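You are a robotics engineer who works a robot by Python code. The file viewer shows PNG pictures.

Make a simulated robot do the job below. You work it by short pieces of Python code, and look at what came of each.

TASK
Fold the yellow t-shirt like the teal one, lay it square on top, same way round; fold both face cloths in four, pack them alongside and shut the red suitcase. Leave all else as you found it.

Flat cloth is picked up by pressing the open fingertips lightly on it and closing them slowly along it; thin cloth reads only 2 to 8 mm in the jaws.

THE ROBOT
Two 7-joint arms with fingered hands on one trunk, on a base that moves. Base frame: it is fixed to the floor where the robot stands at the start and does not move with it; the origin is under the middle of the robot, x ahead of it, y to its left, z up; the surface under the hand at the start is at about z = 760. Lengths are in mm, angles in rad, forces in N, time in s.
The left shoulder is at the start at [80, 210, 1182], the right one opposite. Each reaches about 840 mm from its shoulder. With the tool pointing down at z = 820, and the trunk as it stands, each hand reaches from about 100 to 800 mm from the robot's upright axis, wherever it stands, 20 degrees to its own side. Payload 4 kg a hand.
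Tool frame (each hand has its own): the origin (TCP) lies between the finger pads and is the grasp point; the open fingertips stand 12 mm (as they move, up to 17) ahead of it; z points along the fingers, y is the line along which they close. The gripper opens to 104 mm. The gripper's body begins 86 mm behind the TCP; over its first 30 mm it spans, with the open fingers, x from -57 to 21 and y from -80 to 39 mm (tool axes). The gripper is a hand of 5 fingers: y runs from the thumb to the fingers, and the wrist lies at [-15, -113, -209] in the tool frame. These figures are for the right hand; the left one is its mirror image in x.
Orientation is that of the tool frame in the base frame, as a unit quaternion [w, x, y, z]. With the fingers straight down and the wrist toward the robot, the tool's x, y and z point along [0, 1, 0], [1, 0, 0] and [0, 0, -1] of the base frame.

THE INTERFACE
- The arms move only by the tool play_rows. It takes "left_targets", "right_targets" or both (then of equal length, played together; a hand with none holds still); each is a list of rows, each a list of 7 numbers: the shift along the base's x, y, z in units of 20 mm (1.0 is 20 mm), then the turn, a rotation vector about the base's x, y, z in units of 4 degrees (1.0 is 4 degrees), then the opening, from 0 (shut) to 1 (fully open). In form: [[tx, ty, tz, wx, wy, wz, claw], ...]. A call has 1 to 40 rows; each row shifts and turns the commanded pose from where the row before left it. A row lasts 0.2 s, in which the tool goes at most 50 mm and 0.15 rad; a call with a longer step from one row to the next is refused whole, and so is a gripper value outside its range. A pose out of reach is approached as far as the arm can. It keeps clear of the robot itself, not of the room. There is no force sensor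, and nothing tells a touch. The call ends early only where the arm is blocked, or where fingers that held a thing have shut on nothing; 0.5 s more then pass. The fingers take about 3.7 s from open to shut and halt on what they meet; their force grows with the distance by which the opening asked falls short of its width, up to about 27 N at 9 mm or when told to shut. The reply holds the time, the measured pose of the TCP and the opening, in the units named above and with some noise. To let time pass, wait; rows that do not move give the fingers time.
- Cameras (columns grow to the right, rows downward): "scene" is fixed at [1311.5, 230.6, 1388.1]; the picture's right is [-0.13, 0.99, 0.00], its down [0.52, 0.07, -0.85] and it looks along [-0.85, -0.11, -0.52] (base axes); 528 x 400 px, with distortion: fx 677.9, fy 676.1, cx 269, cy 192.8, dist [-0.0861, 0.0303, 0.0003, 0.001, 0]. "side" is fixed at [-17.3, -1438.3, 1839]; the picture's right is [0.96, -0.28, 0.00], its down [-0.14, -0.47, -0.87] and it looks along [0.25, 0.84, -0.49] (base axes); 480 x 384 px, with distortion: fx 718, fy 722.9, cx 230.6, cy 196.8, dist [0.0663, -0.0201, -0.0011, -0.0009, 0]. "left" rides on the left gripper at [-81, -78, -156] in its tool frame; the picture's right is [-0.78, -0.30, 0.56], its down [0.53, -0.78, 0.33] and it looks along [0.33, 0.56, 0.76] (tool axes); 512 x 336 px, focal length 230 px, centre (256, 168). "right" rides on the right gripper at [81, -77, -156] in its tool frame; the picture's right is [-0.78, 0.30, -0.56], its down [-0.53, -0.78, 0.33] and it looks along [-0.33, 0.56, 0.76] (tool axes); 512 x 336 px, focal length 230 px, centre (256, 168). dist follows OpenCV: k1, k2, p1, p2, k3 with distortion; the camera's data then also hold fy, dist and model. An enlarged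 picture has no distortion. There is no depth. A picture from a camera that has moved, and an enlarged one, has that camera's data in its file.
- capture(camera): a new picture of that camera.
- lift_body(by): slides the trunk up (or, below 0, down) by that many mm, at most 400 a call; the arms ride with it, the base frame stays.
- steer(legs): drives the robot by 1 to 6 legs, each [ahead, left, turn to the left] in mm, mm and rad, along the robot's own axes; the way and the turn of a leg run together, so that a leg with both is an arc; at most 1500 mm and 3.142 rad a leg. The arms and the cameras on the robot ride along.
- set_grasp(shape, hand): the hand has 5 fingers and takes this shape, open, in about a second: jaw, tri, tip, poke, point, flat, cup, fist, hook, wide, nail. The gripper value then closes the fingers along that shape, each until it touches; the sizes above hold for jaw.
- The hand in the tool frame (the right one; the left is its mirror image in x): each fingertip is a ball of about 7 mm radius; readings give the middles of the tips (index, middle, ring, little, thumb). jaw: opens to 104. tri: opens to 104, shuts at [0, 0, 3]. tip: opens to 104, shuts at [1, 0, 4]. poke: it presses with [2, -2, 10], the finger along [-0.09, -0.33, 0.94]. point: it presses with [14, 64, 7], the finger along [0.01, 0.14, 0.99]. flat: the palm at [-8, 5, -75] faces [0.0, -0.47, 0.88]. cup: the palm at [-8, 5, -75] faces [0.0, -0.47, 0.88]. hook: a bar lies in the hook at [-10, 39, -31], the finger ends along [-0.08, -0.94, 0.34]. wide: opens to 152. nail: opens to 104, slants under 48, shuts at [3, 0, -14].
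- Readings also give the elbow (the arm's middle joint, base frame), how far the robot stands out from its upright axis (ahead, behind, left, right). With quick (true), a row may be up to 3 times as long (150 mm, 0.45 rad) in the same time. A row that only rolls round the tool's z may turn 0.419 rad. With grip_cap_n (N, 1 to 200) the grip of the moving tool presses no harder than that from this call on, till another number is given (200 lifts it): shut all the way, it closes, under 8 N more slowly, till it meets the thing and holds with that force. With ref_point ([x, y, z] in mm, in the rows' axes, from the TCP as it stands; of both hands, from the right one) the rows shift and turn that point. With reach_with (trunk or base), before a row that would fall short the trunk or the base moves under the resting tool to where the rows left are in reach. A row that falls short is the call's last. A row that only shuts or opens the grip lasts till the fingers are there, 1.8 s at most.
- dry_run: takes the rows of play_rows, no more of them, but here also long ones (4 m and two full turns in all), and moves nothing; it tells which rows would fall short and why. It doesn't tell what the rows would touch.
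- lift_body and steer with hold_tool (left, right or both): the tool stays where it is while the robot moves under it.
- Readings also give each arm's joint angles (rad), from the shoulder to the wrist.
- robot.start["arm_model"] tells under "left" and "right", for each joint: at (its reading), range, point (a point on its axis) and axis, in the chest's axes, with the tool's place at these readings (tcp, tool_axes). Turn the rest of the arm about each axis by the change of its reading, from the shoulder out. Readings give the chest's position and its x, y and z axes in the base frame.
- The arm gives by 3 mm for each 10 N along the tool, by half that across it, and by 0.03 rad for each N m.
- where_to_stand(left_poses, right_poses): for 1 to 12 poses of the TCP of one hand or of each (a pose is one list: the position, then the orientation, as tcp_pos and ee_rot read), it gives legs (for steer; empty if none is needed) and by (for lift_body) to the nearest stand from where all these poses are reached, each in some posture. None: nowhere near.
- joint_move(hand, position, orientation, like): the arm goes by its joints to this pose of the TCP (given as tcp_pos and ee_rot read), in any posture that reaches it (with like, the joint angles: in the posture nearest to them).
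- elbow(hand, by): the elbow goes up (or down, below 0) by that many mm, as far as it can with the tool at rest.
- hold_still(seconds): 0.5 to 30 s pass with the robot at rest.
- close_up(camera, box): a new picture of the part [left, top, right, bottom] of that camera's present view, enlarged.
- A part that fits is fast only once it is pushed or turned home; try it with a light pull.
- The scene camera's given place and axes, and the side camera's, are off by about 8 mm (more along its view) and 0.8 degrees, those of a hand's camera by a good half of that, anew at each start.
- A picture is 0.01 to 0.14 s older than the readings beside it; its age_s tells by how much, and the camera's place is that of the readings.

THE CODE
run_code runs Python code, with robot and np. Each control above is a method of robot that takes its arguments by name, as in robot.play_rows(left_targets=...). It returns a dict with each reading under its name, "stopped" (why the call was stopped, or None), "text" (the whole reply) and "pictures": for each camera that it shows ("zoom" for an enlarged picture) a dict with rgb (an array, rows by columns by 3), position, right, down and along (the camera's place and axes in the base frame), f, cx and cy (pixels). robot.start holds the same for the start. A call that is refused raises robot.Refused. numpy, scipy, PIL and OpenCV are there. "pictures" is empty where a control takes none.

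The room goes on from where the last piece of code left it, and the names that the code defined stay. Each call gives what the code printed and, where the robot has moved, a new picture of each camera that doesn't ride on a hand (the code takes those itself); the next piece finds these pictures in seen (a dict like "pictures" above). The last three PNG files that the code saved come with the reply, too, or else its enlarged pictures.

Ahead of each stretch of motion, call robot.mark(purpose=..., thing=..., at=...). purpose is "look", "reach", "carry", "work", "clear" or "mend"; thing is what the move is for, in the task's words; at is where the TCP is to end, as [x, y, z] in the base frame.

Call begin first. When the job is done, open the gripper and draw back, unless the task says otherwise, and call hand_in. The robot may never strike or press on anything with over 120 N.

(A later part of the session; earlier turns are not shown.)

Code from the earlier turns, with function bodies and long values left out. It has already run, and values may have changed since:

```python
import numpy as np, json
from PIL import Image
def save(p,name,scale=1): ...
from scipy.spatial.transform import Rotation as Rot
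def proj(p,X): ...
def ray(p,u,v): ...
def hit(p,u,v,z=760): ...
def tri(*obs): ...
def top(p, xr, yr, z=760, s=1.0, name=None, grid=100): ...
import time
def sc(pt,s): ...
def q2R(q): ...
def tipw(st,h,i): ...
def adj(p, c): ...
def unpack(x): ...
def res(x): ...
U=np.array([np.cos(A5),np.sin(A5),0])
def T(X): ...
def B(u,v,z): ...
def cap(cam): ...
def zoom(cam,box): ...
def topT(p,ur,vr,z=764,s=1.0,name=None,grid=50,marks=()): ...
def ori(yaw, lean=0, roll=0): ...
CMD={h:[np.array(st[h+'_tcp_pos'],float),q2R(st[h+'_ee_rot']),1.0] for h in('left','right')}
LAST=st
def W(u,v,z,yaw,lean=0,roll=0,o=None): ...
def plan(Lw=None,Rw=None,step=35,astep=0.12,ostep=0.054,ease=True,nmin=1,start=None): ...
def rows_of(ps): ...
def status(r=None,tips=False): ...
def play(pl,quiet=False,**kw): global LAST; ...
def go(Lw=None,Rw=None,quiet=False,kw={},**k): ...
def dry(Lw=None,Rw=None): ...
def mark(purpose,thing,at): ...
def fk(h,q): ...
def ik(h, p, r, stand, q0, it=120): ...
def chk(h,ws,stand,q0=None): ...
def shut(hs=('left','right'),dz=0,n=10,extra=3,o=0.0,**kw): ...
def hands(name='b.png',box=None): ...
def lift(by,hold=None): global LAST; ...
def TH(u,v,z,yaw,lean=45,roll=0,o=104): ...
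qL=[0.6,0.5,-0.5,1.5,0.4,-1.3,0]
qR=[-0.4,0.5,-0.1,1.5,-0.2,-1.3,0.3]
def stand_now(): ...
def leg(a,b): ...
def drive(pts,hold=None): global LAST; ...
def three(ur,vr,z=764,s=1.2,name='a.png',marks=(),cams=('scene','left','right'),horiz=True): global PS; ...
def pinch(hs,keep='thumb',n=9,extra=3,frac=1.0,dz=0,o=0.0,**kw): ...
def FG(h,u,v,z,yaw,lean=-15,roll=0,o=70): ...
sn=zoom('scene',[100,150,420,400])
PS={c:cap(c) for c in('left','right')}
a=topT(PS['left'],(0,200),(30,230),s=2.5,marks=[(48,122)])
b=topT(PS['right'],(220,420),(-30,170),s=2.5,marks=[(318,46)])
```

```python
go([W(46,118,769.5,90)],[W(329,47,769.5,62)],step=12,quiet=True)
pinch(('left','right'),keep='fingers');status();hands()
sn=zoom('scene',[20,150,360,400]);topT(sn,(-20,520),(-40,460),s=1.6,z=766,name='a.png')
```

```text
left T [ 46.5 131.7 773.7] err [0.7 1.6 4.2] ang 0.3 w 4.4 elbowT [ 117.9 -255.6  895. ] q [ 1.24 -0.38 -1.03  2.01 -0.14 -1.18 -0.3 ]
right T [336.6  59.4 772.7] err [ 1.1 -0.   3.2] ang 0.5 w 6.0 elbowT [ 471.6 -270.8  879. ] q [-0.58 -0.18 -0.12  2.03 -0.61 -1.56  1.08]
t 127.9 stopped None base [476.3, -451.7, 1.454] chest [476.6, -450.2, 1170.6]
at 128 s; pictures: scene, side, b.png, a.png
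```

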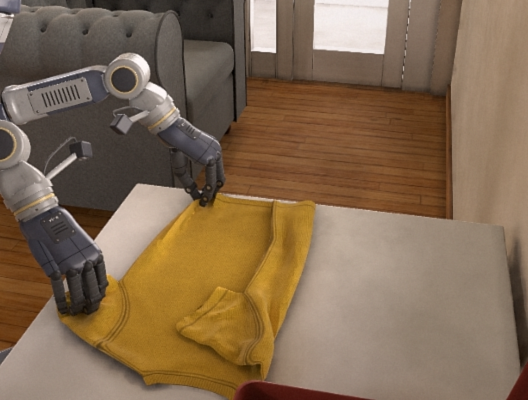

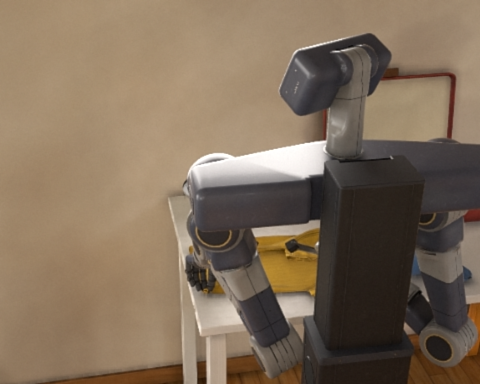

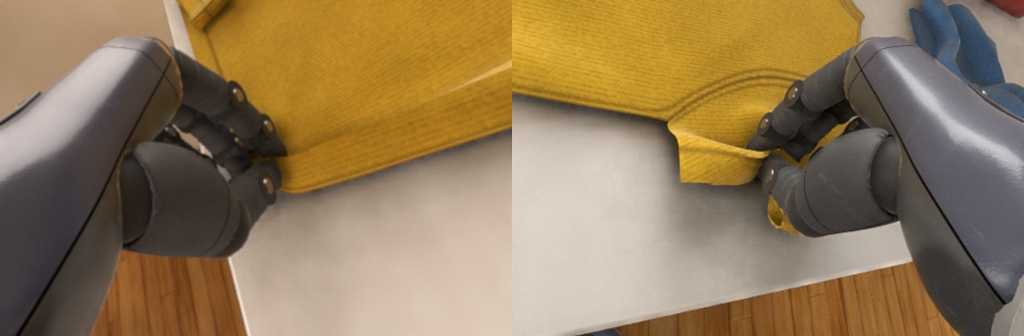

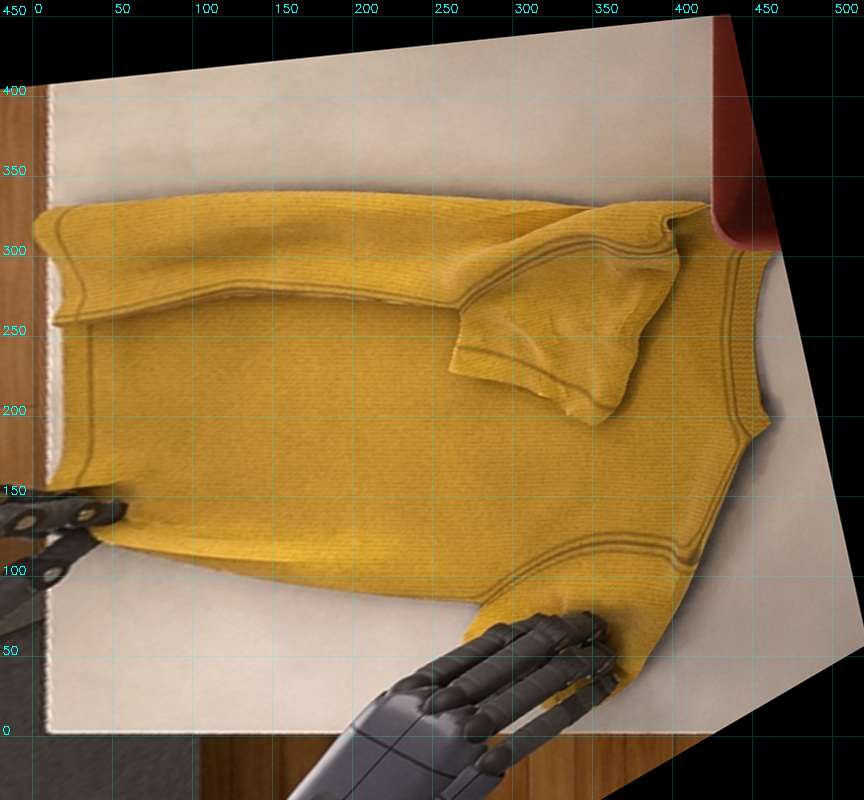

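```python
mark('work','yellow t-shirt (fold the near side in)',B(338,235,802))
go([W(46,134,790,90,0),W(46,152,802,90,-8),W(46,175,799,90,-15),W(46,190,787,90,-20)],
   [W(337,72,805,66,0),W(339,135,826,80,-8),W(339,195,820,94,-15),W(338,232,803,102,-20)],step=16)
sn=zoom('scene',[20,150,360,400]);topT(sn,(-20,520),(-40,460),s=1.6,z=766,name='a.png')
save(zoom('scene',[100,150,350,400]),'b.png',2);hands('c.png')
```

```text
left T [ 46.1 192.1 787.6] err [0.2 2.1 0.6] ang 0.6 w 0.0 elbowT [-99.2 -90.9 912. ] q [ 0.72  0.57 -1.04  1.63  0.39 -1.63  0.42]
right T [339.3 232.2 803.1] err [1.3 0.1 0.1] ang 0.8 w 5.0 elbowT [393.8 -69.8 908. ] q [-0.28  0.57  0.11  1.39 -0.05 -1.66 -0.07]
t 132.3 stopped None base [476.3, -451.8, 1.454] chest [476.1, -447.1, 1170.6]
at 133 s; pictures: scene, side, a.png, b.png, c.png
```

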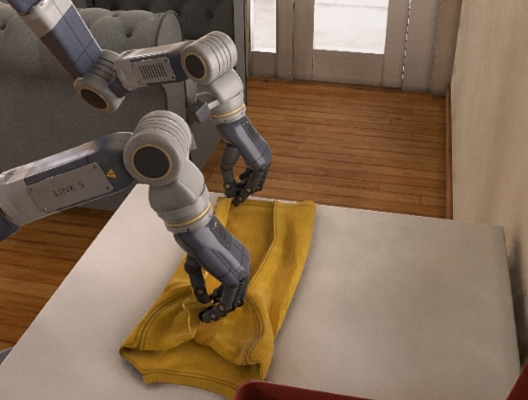

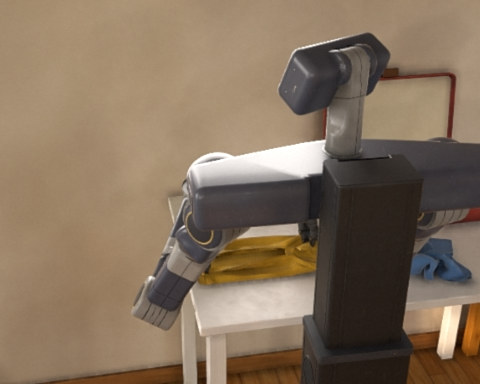

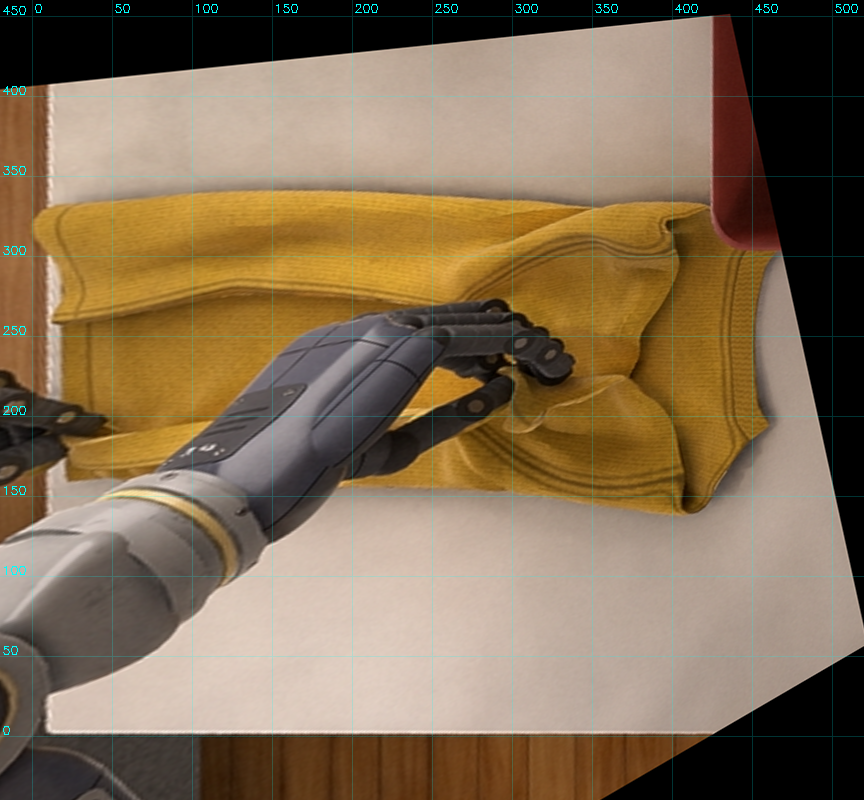

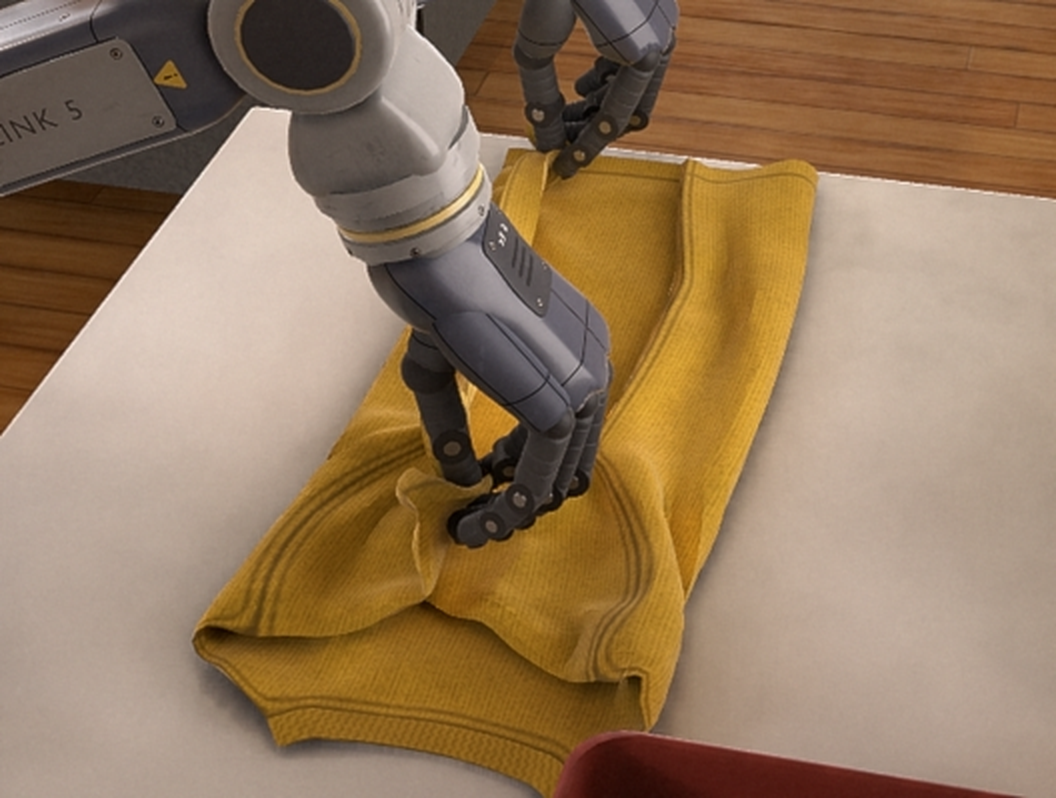

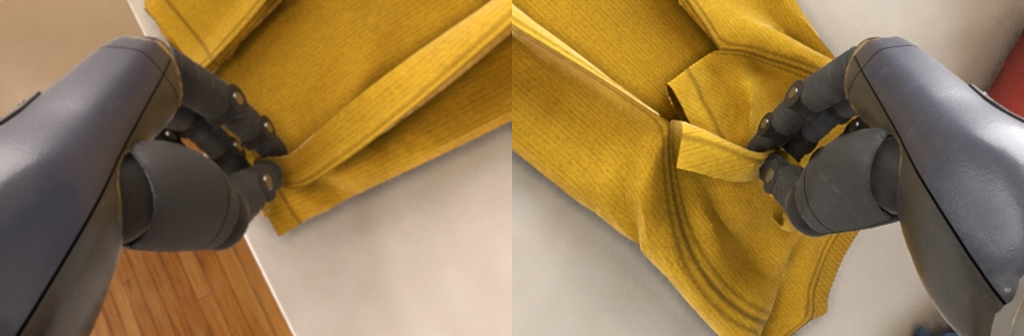

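```python
go([W(46,193,786,90,-20),W(46,193,787,90,-12,o=24),TH(47,172,812,90,20,o=50)],
   [W(338,250,800,104,-20),W(338,250,801,104,-12,o=24),TH(338,212,828,100,20,o=50)],step=14)
sn=zoom('scene',[20,150,360,400]);topT(sn,(-20,520),(-40,460),s=1.6,z=775,name='a.png')
save(zoom('scene',[100,150,350,400]),'b.png',2);hands('c.png')
```

```text
left T [ 47.7 204.3 826.3] err [0.9 2.5 1. ] ang 0.5 w 49.6 elbowT [  88.5 -252.1  885. ] q [ 1.16 -0.28 -1.04  2.   -0.05 -0.88 -0.23]
right T [334.  241.  841.8] err [ 1.1 -0.4  0.5] ang 0.5 w 48.2 elbowT [ 426.3 -200.5  870. ] q [-0.32  0.1   0.11  1.85 -0.01 -0.96  0.01]
t 136.0 stopped None base [476.3, -451.8, 1.454] chest [476.6, -448.3, 1170.1]
at 136 s; pictures: scene, side, a.png, b.png, c.png
```

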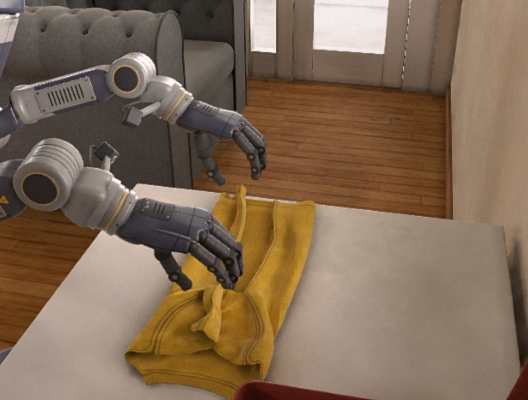

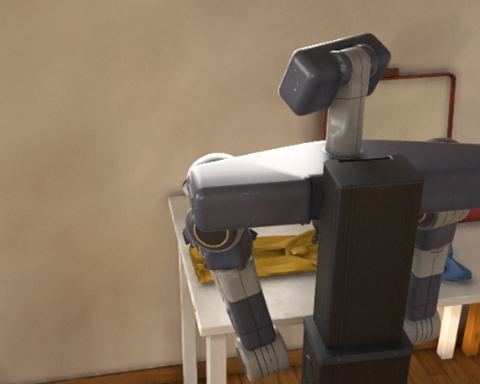

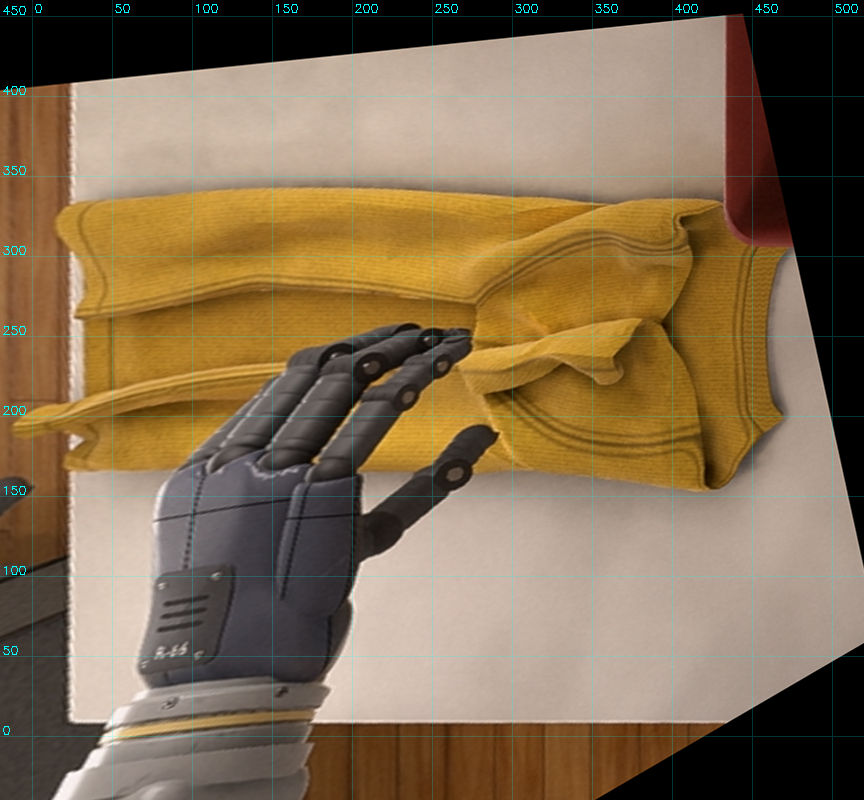

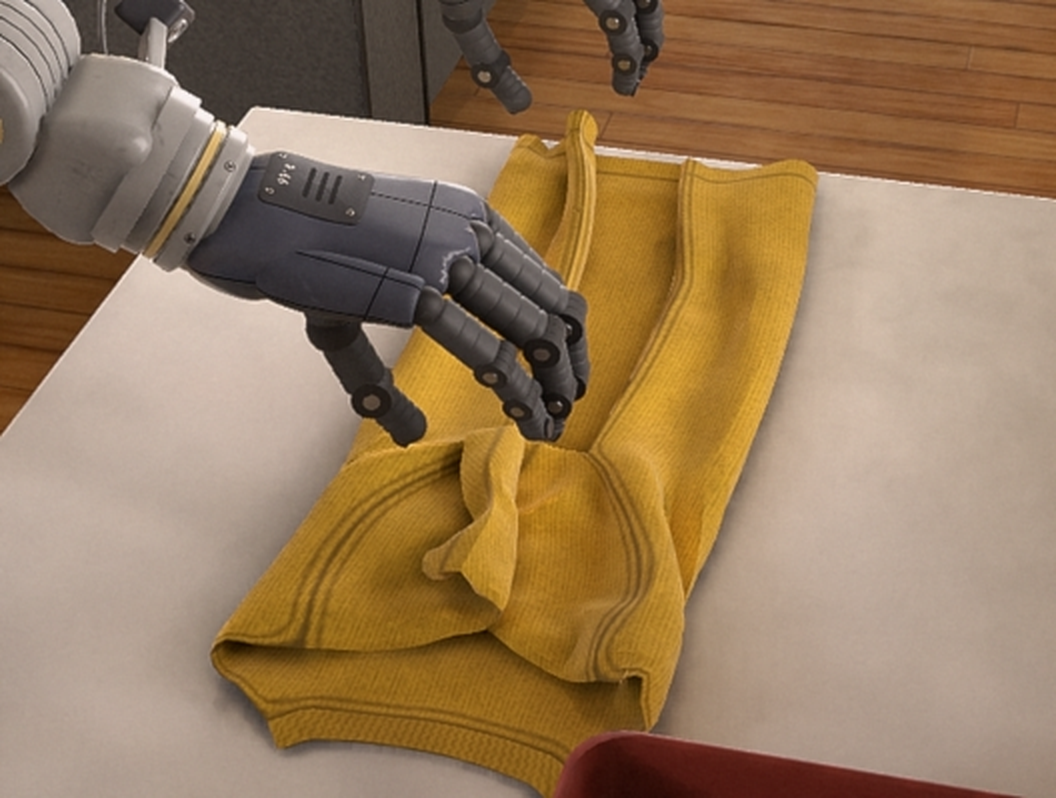

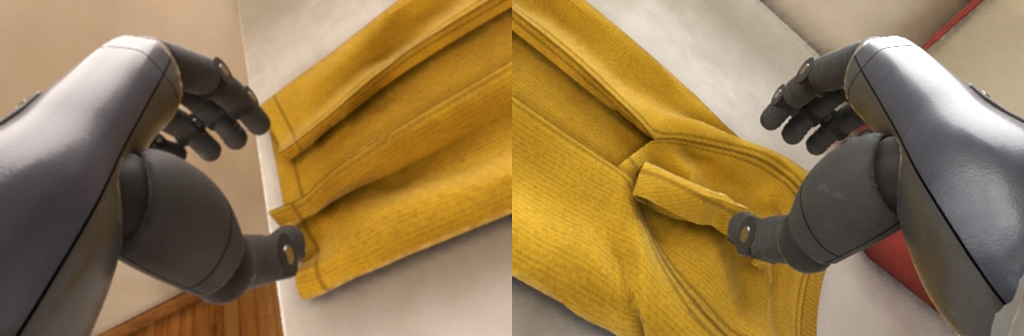

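```python
mark('work','yellow t-shirt (smooth the near flap)',TH(345,305,783,95,35,o=60))
go([TH(48,176,784,90,35,o=60),TH(48,205,779,90,35,o=60),TH(48,246,777,90,35,o=60),TH(55,250,830,90,25,o=50)],
   [TH(345,206,787,95,35,o=60),TH(346,250,784,95,35,o=60),TH(346,306,783,95,35,o=60),TH(346,310,840,95,25,o=50)],step=14)
sn=zoom('scene',[20,150,360,400]);topT(sn,(-20,520),(-40,460),s=1.6,z=772,name='a.png')
save(zoom('scene',[100,150,350,400]),'b.png',2)
l=cap('left');r_=cap('right')
Image.fromarray(np.vstack([l['rgb'],r_['rgb']])).resize((768,1008)).save('c.png')
```

```text
left T [ 55.9 280.1 840.9] err [ 1.1  1.5 -4.9] ang 0.5 w 49.6 elbowT [ 142.9 -185.1  900. ] q [ 1.85 -0.45 -1.59  1.8  -0.03 -0.77 -0.48]
right T [344.4 338.2 856.3] err [ 0.8 -0.2  0.5] ang 0.5 w 49.6 elbowT [ 411.9 -127.4  881.9] q [-0.24  0.36  0.08  1.55 -0.08 -0.83  0.06]
t 139.7 stopped None base [476.3, -451.8, 1.454] chest [476.4, -447.7, 1170.3]
at 140 s; pictures: scene, side, a.png, b.png, c.png
```

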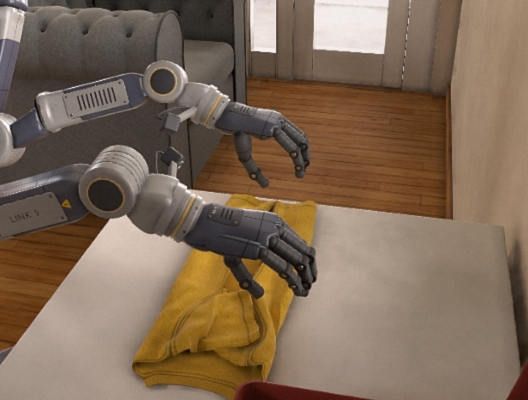

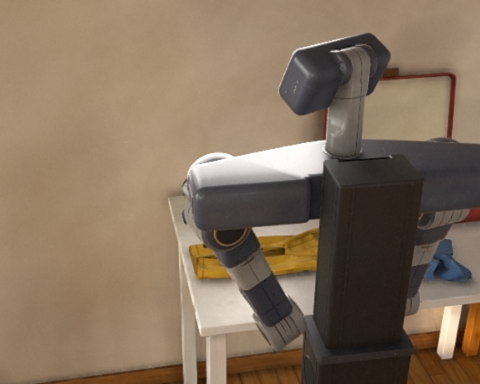

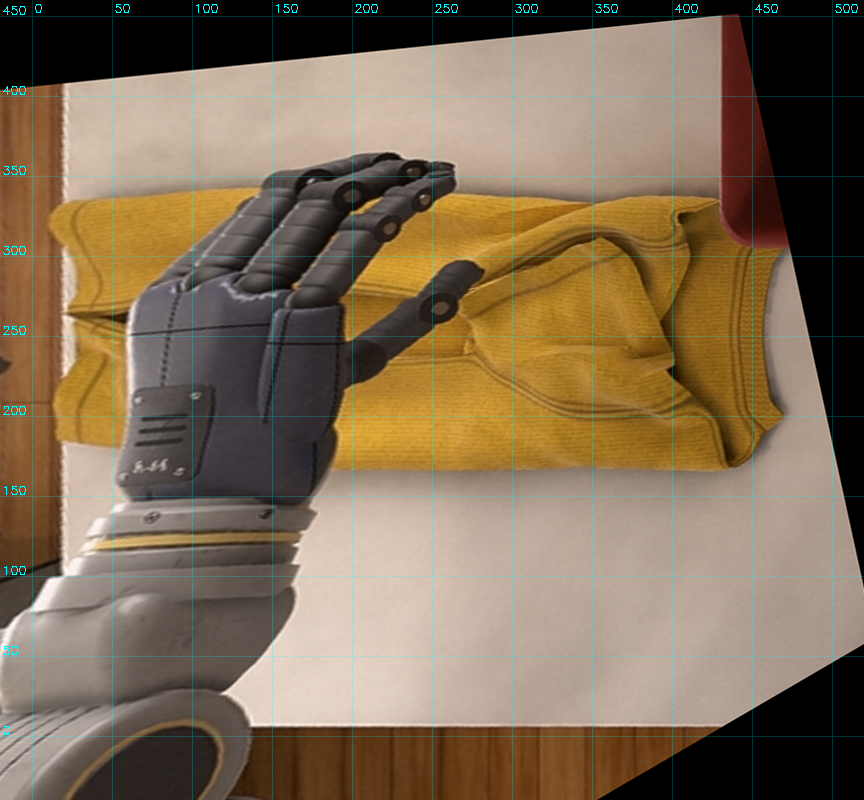

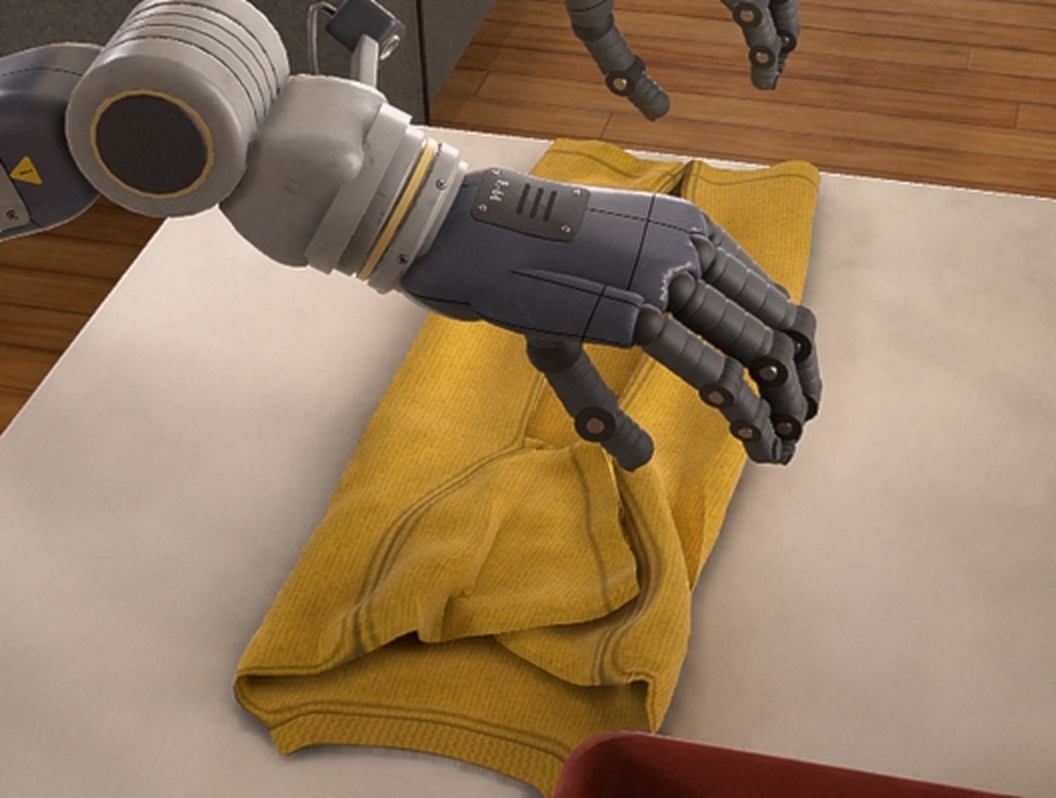

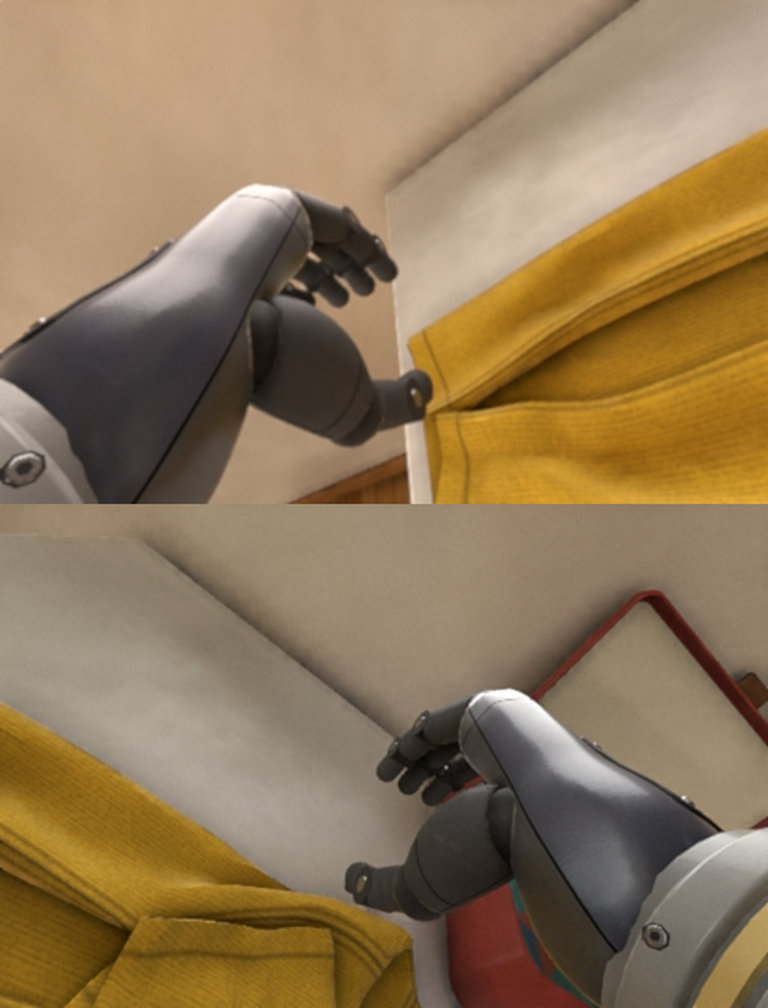

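```python
Lp=[W(428,192,772,155,0,-5),W(250,192,880,155,0,-5),W(62,195,800,155,-15,-5),W(65,197,778,155,0,-5),W(90,197,990,140,0,-5)]
Rp=[W(428,312,772,200,0,5),W(250,312,880,200,0,5),W(62,312,800,200,-15,5),W(65,310,778,200,0,5),W(90,310,990,185,0,5)]
def score(s,Lp,Rp):
    m=0;e=0
    for h,ws,q in(('left',Lp,qL),('right',Rp,qR)):
        for p,r,o in ws:
            q,ep,ea,el,wr,mm=ik(h,p,r,s,q,it=60);m=max(m,mm);e=max(e,ep+5*ea)
    return round(e,1),round(m,2)
t0=time.time()
for s in[(219,-286,88,1170),(380,-200,120,1170),(430,-200,130,1170),(480,-170,140,1170),(430,-170,140,1170),(400,-170,130,1200),(450,-200,135,1200)]:
    print(s,score(s,Lp,Rp))
print(time.time()-t0)
s=(430,-190,132,1190);chk('left',Lp,s,qL);chk('right',Rp,s,qR)
print(ori(90,0,10).apply([0,0,1])@U)
```

```text
(219, -286, 88, 1170) (np.float64(472.1), np.float64(0.98))
(380, -200, 120, 1170) (np.float64(0.0), np.float64(0.97))
(430, -200, 130, 1170) (np.float64(0.0), np.float64(0.97))
(480, -170, 140, 1170) (np.float64(12.0), np.float64(0.99))
(430, -170, 140, 1170) (np.float64(41.9), np.float64(0.99))
(400, -170, 130, 1200) (np.float64(7.7), np.float64(0.99))
(450, -200, 135, 1200) (np.float64(0.0), np.float64(0.96))
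0.5623311996459961
  left [428. 192. 772.] err 0 0 lim 0.86 q [-1.12  0.79 -0.61  0.86 -0.21 -1.72  1.96] elbow [289. -81. 968.]
  left [250. 192. 880.] err 0 0 lim 0.88 q [-1.15  0.59  0.18  1.48 -0.73 -1.77  1.16] elbow [ 286. -137.  930.]
  left [ 62. 195. 800.] err 0 0 lim 0.72 q [-0.8   0.64  0.58  1.26 -0.51 -1.45  0.66] elbow [ 244. -106.  940.]
  left [ 65. 197. 778.] err 0 0 lim 0.62 q [-0.92  0.47  0.53  1.33 -0.65 -1.24  0.86] elbow [ 254. -156.  915.]
  left [ 90. 197. 990.] err 0 0 lim 0.74 q [-1.2   1.03  0.95  1.65 -0.93 -1.49  0.08] elbow [ 349.  -55. 1025.]
  right [428. 312. 772.] err 0 0 lim 0.90 q [ 1.29  0.45 -0.83  1.42  0.99 -1.81 -1.48] elbow [609. 101. 914.]
  right [250. 312. 880.] err 0 0 lim 0.69 q [ 0.95  1.   -1.25  1.41  1.49 -1.39 -0.85] elbow [ 606.  248. 1022.]
  right [ 62. 312. 800.] err 0 0 lim 0.72 q [ 0.04  1.21 -1.2   0.39  1.46 -1.19 -0.92] elbow [ 371.  235. 1078.]
  right [ 65. 310. 778.] err 0 0 lim 0.59 q [ 0.21  1.06 -1.11  0.56  1.55 -1.07 -1.09] elbow [ 422.  241. 1036.]
  right [ 90. 310. 990.] err 0 0 lim 0.64 q [ 0.48  1.31 -1.12  1.16  1.43 -1.27 -0.34] elbow [ 480.  292. 1105.]
-0.17364817766693033
at 140 s; pictures: none, as the robot has not moved
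```

```python
Lh=[W(200,205,880,50,10,o=40),W(424,196,825,-5,0,o=40)];Rh=[W(400,330,880,140,10,o=40),W(426,308,825,182,0,o=40)]
r=dry(Lh+[W(426,196,772,-5),W(250,196,880,0,15),W(70,196,805,0,40)],Rh+[W(426,308,772,182),W(250,308,880,178,0),W(70,308,805,172,-10)])
```

```text
left hand would fall short: row 1, 2, 3, 4, 5 (row 1: joint 1 at its end (1 is at the shoulder); short by 91.0 mm and 0.401 rad; another posture of the arm reaches the last pose; with reach_with the robot looks for a place from which the rows are in reach)
right hand would fall short: row 5 (row 5: joint 4 at its end (1 is at the shoulder); short by 17.0 mm and 0.017 rad; the last pose is in reach with the trunk moved by -50.0 mm; with reach_with the robot looks for a place from which the rows are in reach)
left fingertips at the last pose, as now bent (base frame): [[397.0, 34.0, 818.0], [399.0, 51.0, 818.0], [398.0, 68.0, 822.0], [394.0, 83.0, 832.0], [349.0, 44.0, 777.0]]
right fingertips at the last pose, as now bent (base frame): [[349.0, 154.0, 796.0], [352.0, 170.0, 796.0], [356.0, 187.0, 800.0], [355.0, 202.0, 811.0], [412.0, 145.0, 808.0]]
at 140 s; pictures: scene, side
```

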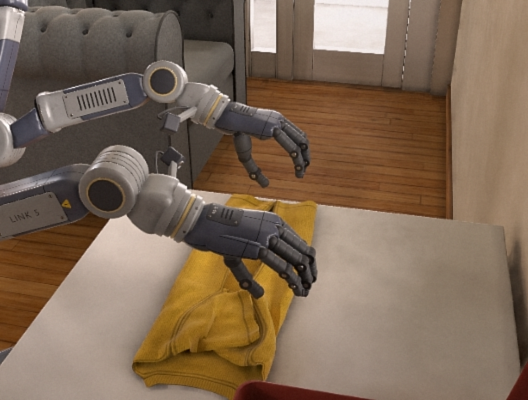

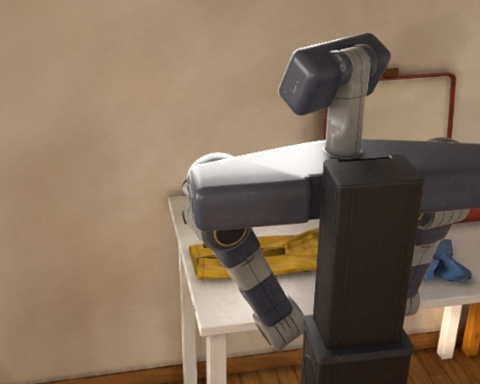

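```python
def jpath(h,w,like):
    s=stand_now();s=(s[0],s[1],s[2],LAST['chest position'][2])
    q1=ik(h,w[0],w[1],s,like)[0];q0=np.array(LAST[h+'_joint angles'])
    c=B(s[0],s[1],s[3]);Rc=Rot.from_euler('z',s[2]-5,degrees=True).as_matrix()
    for f in np.linspace(0,1,9):
        x,Rm,pts,axs=fk(h,q0+f*(q1-q0));print(T(Rc@x+c),(Rc@Rm)[:,2].round(2),T(Rc@pts[3]+c))
    return q1
q1=jpath('left',W(400,196,860,0,0),[-0.3,0.87,-0.85,0.95,0.9,-1.0,-0.5]);print(q1.round(2))
r=dry([W(60,300,880,80,0),W(400,196,860,0,0)])
```

```text
[ 56.  274.8 843.6] [ 0.04  0.43 -0.9 ] [ 143.5 -188.5  900.4]
[113.  229.7 762.9] [ 0.07  0.26 -0.96] [  93.6 -221.5  881.9]
[135.1 187.5 703.7] [ 0.04  0.12 -0.99] [  36.2 -227.8  872.2]
[137.3 165.5 669.7] [-0.02  0.02 -1.  ] [ -16.7 -206.9  871.6]
[140.1 168.8 661.8] [-0.09 -0.03 -1.  ] [ -54.1 -163.1  880.2]
[162.2 190.8 679.1] [-0.13 -0.03 -0.99] [ -67.8 -105.   897.7]
[214.4 215.4 719.6] [-0.13 -0.01 -0.99] [-53.6 -43.9 923.6]
[297.3 223.  780.8] [-0.08  0.01 -1.  ] [-12.6   8.3 957.1]
[400. 196. 860.] [-0. -0. -1.] [ 49.2  41.1 997.3]
[-0.18  1.   -0.84  1.01  1.09 -1.25 -0.69]
left hand would fall short: row 1, 2 (row 1: joint 1 at its end (1 is at the shoulder); short by 41.0 mm and 0.471 rad; the last pose is in reach with the trunk moved by 150.0 mm; with reach_with the robot looks for a place from which the rows are in reach)
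left fingertips at the last pose, as now bent (base frame): [[731.0, 4.0, 851.0], [732.0, 21.0, 851.0], [735.0, 38.0, 855.0], [738.0, 53.0, 867.0], [668.0, 17.0, 852.0]]
at 140 s; pictures: scene, side
```

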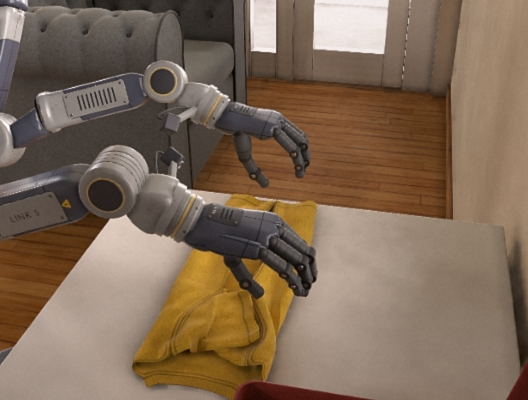

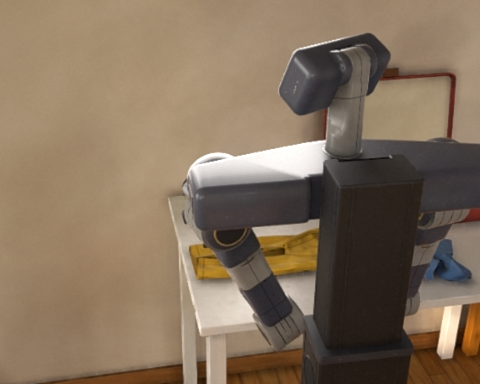

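```python
mark('reach','yellow t-shirt (shoulders)',B(426,196,772))
LAST=robot.elbow(hand='left',by=-40);status()
r=dry(Lh+[W(426,196,772,-5),W(250,196,880,0,15),W(70,196,805,0,40)],Rh+[W(426,308,772,182),W(250,308,880,175,0),W(70,308,805,160,0)])
```

```text
left T [ 56.3 280.2 840.6] err [ 1.5  1.6 -5.2] ang 0.5 w 49.6 elbowT [ 142.9 -185.1  900. ] q [ 1.85 -0.45 -1.59  1.8  -0.03 -0.77 -0.48]
right T [344.7 338.5 856. ] err [ 1.2 -0.   0.2] ang 0.5 w 49.6 elbowT [ 411.9 -127.4  881.9] q [-0.24  0.36  0.08  1.55 -0.08 -0.82  0.06]
t 140.1 stopped None base [476.3, -451.8, 1.454] chest [476.7, -447.6, 1170.3]
left hand would fall short: row 1, 2, 3, 4, 5 (row 1: joint 1 at its end (1 is at the shoulder); short by 91.0 mm and 0.401 rad; another posture of the arm reaches the last pose; with reach_with the robot looks for a place from which the rows are in reach)
left fingertips at the last pose, as now bent (base frame): [[397.0, 34.0, 818.0], [399.0, 51.0, 818.0], [398.0, 68.0, 822.0], [394.0, 83.0, 832.0], [349.0, 44.0, 777.0]]
right fingertips at the last pose, as now bent (base frame): [[349.0, 161.0, 802.0], [355.0, 176.0, 801.0], [363.0, 191.0, 805.0], [368.0, 206.0, 817.0], [410.0, 138.0, 803.0]]
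at 140 s; pictures: scene, side
```

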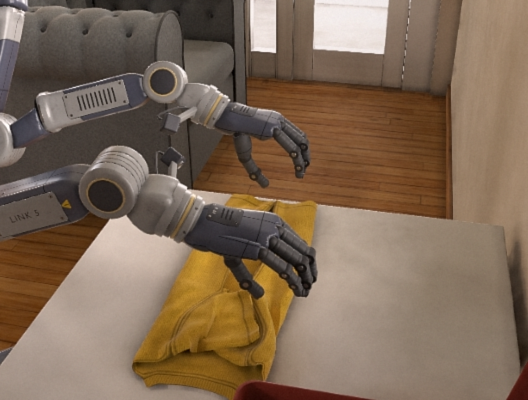

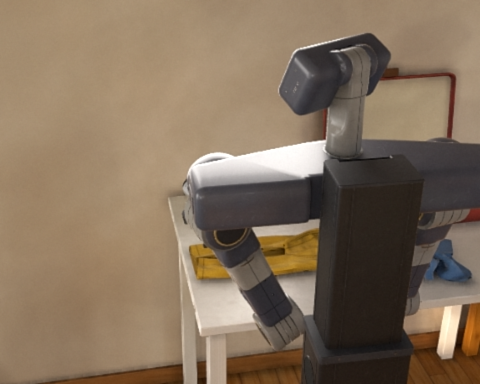

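```python
CMD['left'][0]=CMD['left'][0]+np.array([0,0,-5.5])
for via in([W(50,170,850,90,20),W(120,160,870,50,10)],[W(30,150,850,80,20),W(120,160,870,30,0)],[W(0,150,850,70,20),W(100,180,880,10,0)],[W(60,120,860,60,20),W(200,170,880,10,0)]):
    r=robot.dry_run(left_targets=rows_of([tuple(CMD['left'])]+[(p,r,0.5) for p,r,o in via+[W(424,196,825,-5),W(426,196,772,-5),W(250,196,880,0,15),W(70,196,805,0,40)]]));print(r['text'].split('\n')[0][:250])
```

```text
left hand would fall short: row 3, 4, 5 (row 3: the arm would meet the other arm; short by 73.0 mm and 0.227 rad; another posture of the arm reaches the last pose; with reach_with the robot looks for a place from which the rows are in reach)
left hand would fall short: row 3, 4, 5 (row 3: the arm would meet the other arm; short by 79.0 mm and 0.157 rad; another posture of the arm reaches the last pose; with reach_with the robot looks for a place from which the rows are in reach)
left hand would fall short: row 3, 4, 5 (row 3: the arm would meet the other arm; short by 79.0 mm and 0.052 rad; another posture of the arm reaches the last pose; with reach_with the robot looks for a place from which the rows are in reach)
left hand would fall short: row 3, 4 (row 3: the arm would meet the other arm; short by 109.0 mm and 0.122 rad; another posture of the arm reaches the last pose; with reach_with the robot looks for a place from which the rows are in reach)
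at 140 s; pictures: scene, side
```

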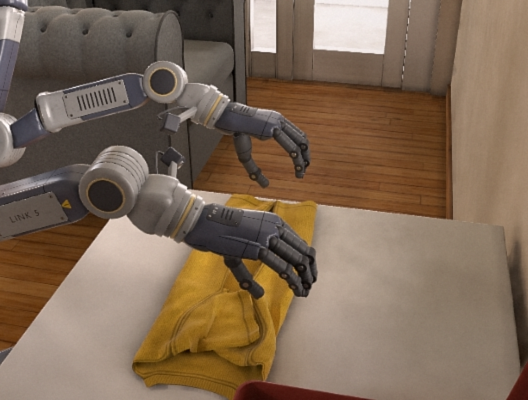

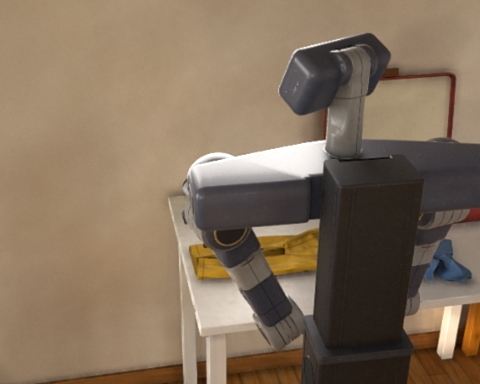

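```python
Lh=[W(55,180,855,85,20,o=46),W(130,170,870,45,10,o=44),W(424,196,825,-5,0,o=40)]
Rh=[W(380,335,880,120,15,o=46),W(420,320,875,165,5,o=44),W(426,308,825,182,0,o=40)]
r=dry(Lh+[W(426,196,772,-5),W(250,196,880,0,15),W(70,196,805,0,40)],Rh+[W(426,308,772,182),W(250,308,880,175,0),W(70,308,805,162,0)])
```

```text
every row is in reach
left fingertips at the last pose, as now bent (base frame): [[397.0, 34.0, 823.0], [399.0, 51.0, 823.0], [398.0, 68.0, 827.0], [394.0, 83.0, 838.0], [348.0, 44.0, 783.0]]
right fingertips at the last pose, as now bent (base frame): [[348.0, 160.0, 802.0], [354.0, 176.0, 801.0], [362.0, 191.0, 805.0], [366.0, 205.0, 817.0], [410.0, 139.0, 803.0]]
at 140 s; pictures: scene, side
```

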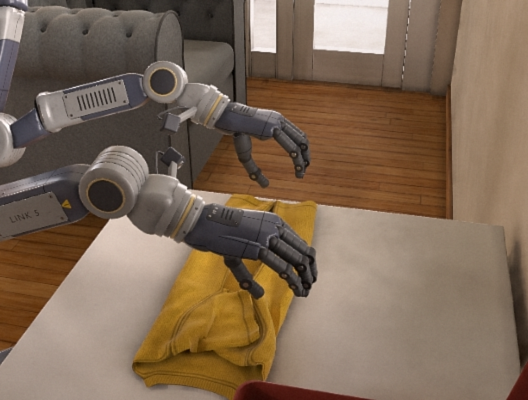

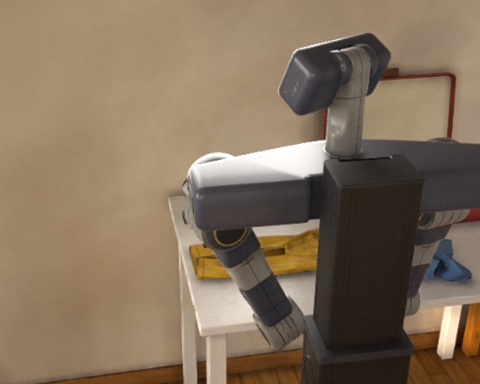

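```python
status()
mark('reach','yellow t-shirt (shoulders)',B(426,196,772))
go(Lh,Rh,step=35)
three((300,560),(110,400),z=768,s=1.9)
l=cap('left');r_=cap('right')
Image.fromarray(np.vstack([l['rgb'],r_['rgb']])).resize((768,1008)).save('c.png')
```

```text
left T [ 56.3 280.2 840.6] err [1.5 1.6 0.3] ang 0.5 w 49.6 elbowT [ 142.9 -185.1  900. ] q [ 1.85 -0.45 -1.59  1.8  -0.03 -0.77 -0.48]
right T [344.7 338.5 856. ] err [ 1.2 -0.   0.2] ang 0.5 w 49.6 elbowT [ 411.9 -127.4  881.9] q [-0.24  0.36  0.08  1.55 -0.08 -0.82  0.06]
t 140.1 stopped None base [476.3, -451.8, 1.454] chest [476.7, -447.6, 1170.3]
left T [424.6 197.9 825.6] err [0.8 1.8 0.6] ang 0.5 w 40.4 elbowT [  58.5   56.5 1017. ] q [-0.22  1.07 -1.03  0.84  1.31 -1.11 -0.83]
right T [426.8 307.3 825. ] err [ 0.7 -0.8 -0. ] ang 0.6 w 39.6 elbowT [491.7  27.1 997. ] q [ 0.21  1.02 -0.13  0.62  0.75 -1.74 -1.68]
t 145.6 stopped None base [476.3, -451.8, 1.454] chest [477.8, -446.4, 1170.3]
at 146 s; pictures: scene, side, a.png, c.png
```

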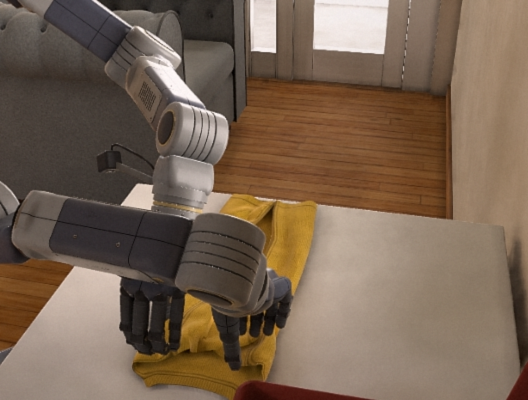

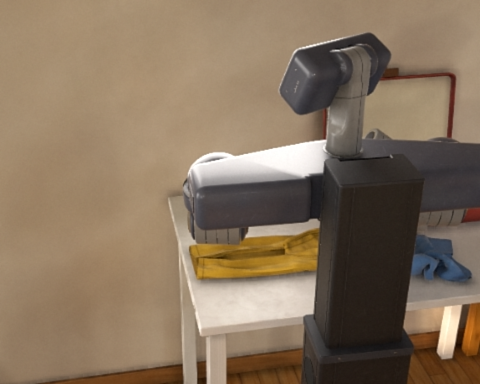

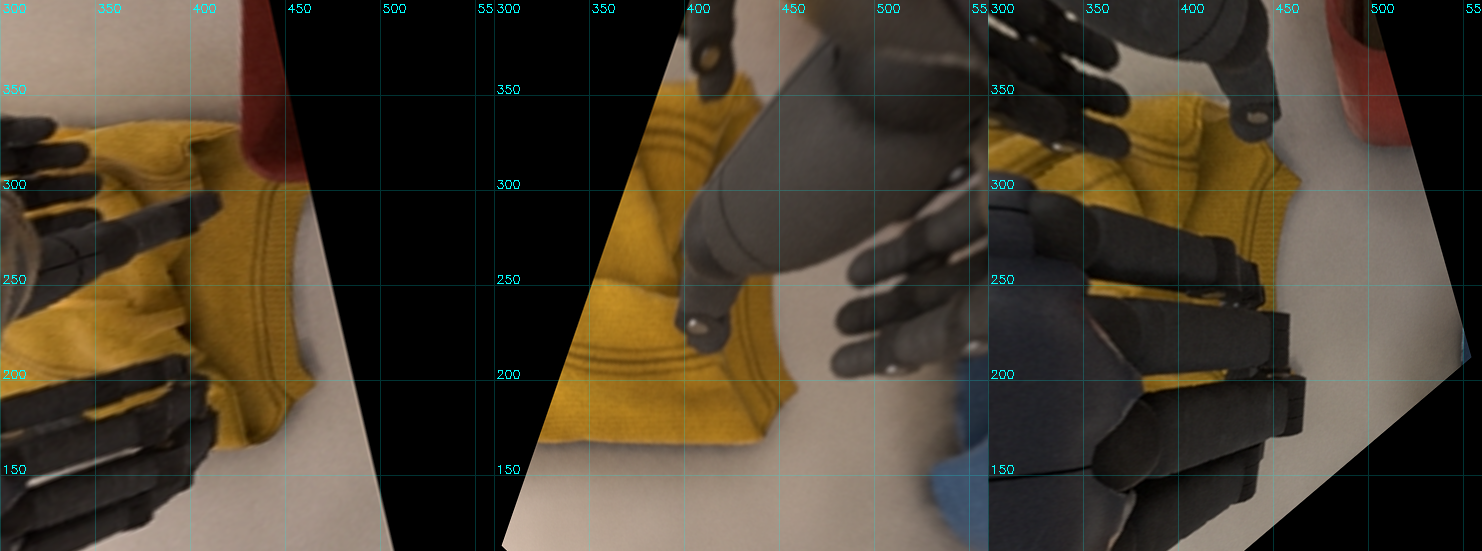

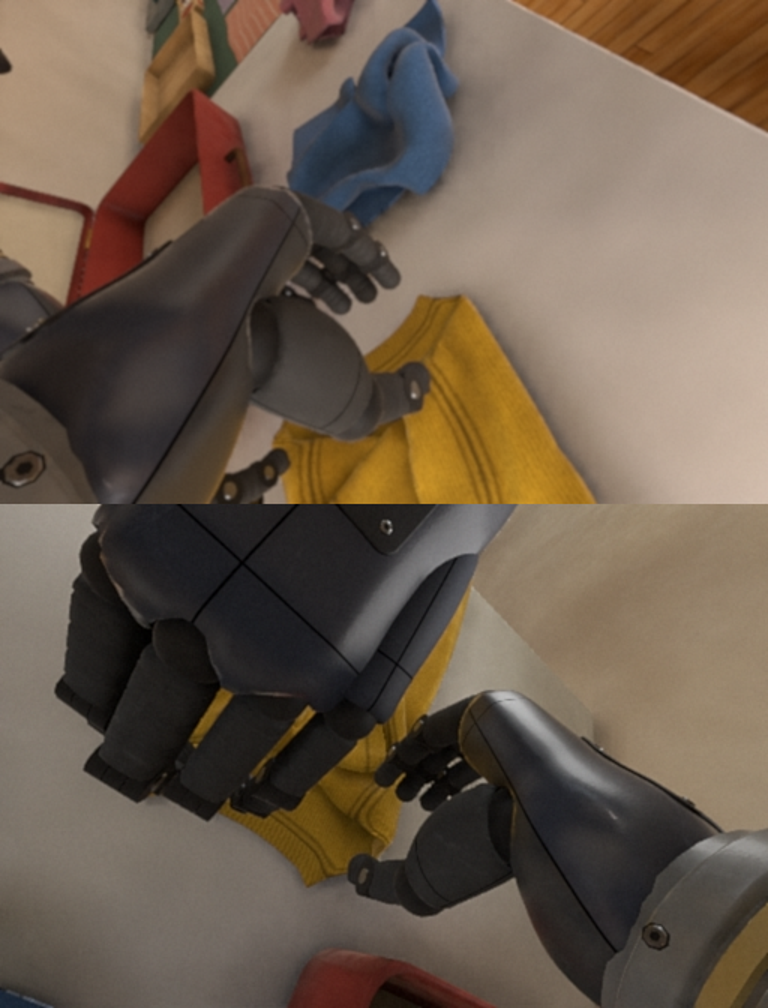

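```python
status()
go([W(420,188,771,-5,-2.5)],[W(423,311,771,182,2.5)],step=14)
pinch(('left','right'),keep={'left':'thumb','right':'fingers'},n=10);status();hands()
save(zoom('scene',[100,250,330,400]),'a.png',2)
```

```text
left T [424.6 197.9 825.6] err [0.8 1.8 0.6] ang 0.5 w 40.4 elbowT [  58.5   56.5 1017. ] q [-0.22  1.07 -1.03  0.84  1.31 -1.11 -0.83]
right T [426.8 307.3 825. ] err [ 0.7 -0.8 -0. ] ang 0.6 w 39.6 elbowT [491.7  27.1 997. ] q [ 0.21  1.02 -0.13  0.62  0.75 -1.74 -1.68]
t 145.6 stopped None base [476.3, -451.8, 1.454] chest [477.8, -446.4, 1170.3]
left T [421.2 189.5 774. ] err [1.3 1.4 3. ] ang 0.4 w 40.4 elbowT [  65.4   47.  1005. ] q [-0.26  1.02 -1.07  0.76  1.3  -1.03 -0.87]
right T [424.  311.2 774.4] err [1.  0.1 3.4] ang 0.5 w 39.6 elbowT [ 491.3   32.1 1005. ] q [ 0.2   1.05 -0.11  0.38  0.77 -1.59 -1.83]
t 147.3 stopped None base [476.3, -451.8, 1.454] chest [477.5, -447.7, 1171.3]
left T [404.1 191.2 773.6] err [1.2 1.6 1.9] ang 0.5 w 5.6 elbowT [ 49.4  45.6 999. ] q [-0.19  0.99 -1.08  0.83  1.28 -1.05 -0.87]
right T [406.9 310.5 774.5] err [0.9 0.  2.8] ang 0.5 w 1.2 elbowT [483.5  29.4 998. ] q [ 0.17  1.02 -0.11  0.42  0.77 -1.59 -1.79]
t 150.5 stopped None base [476.3, -451.8, 1.454] chest [477.5, -447.4, 1171.1]
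at 151 s; pictures: scene, side, b.png, a.png
```

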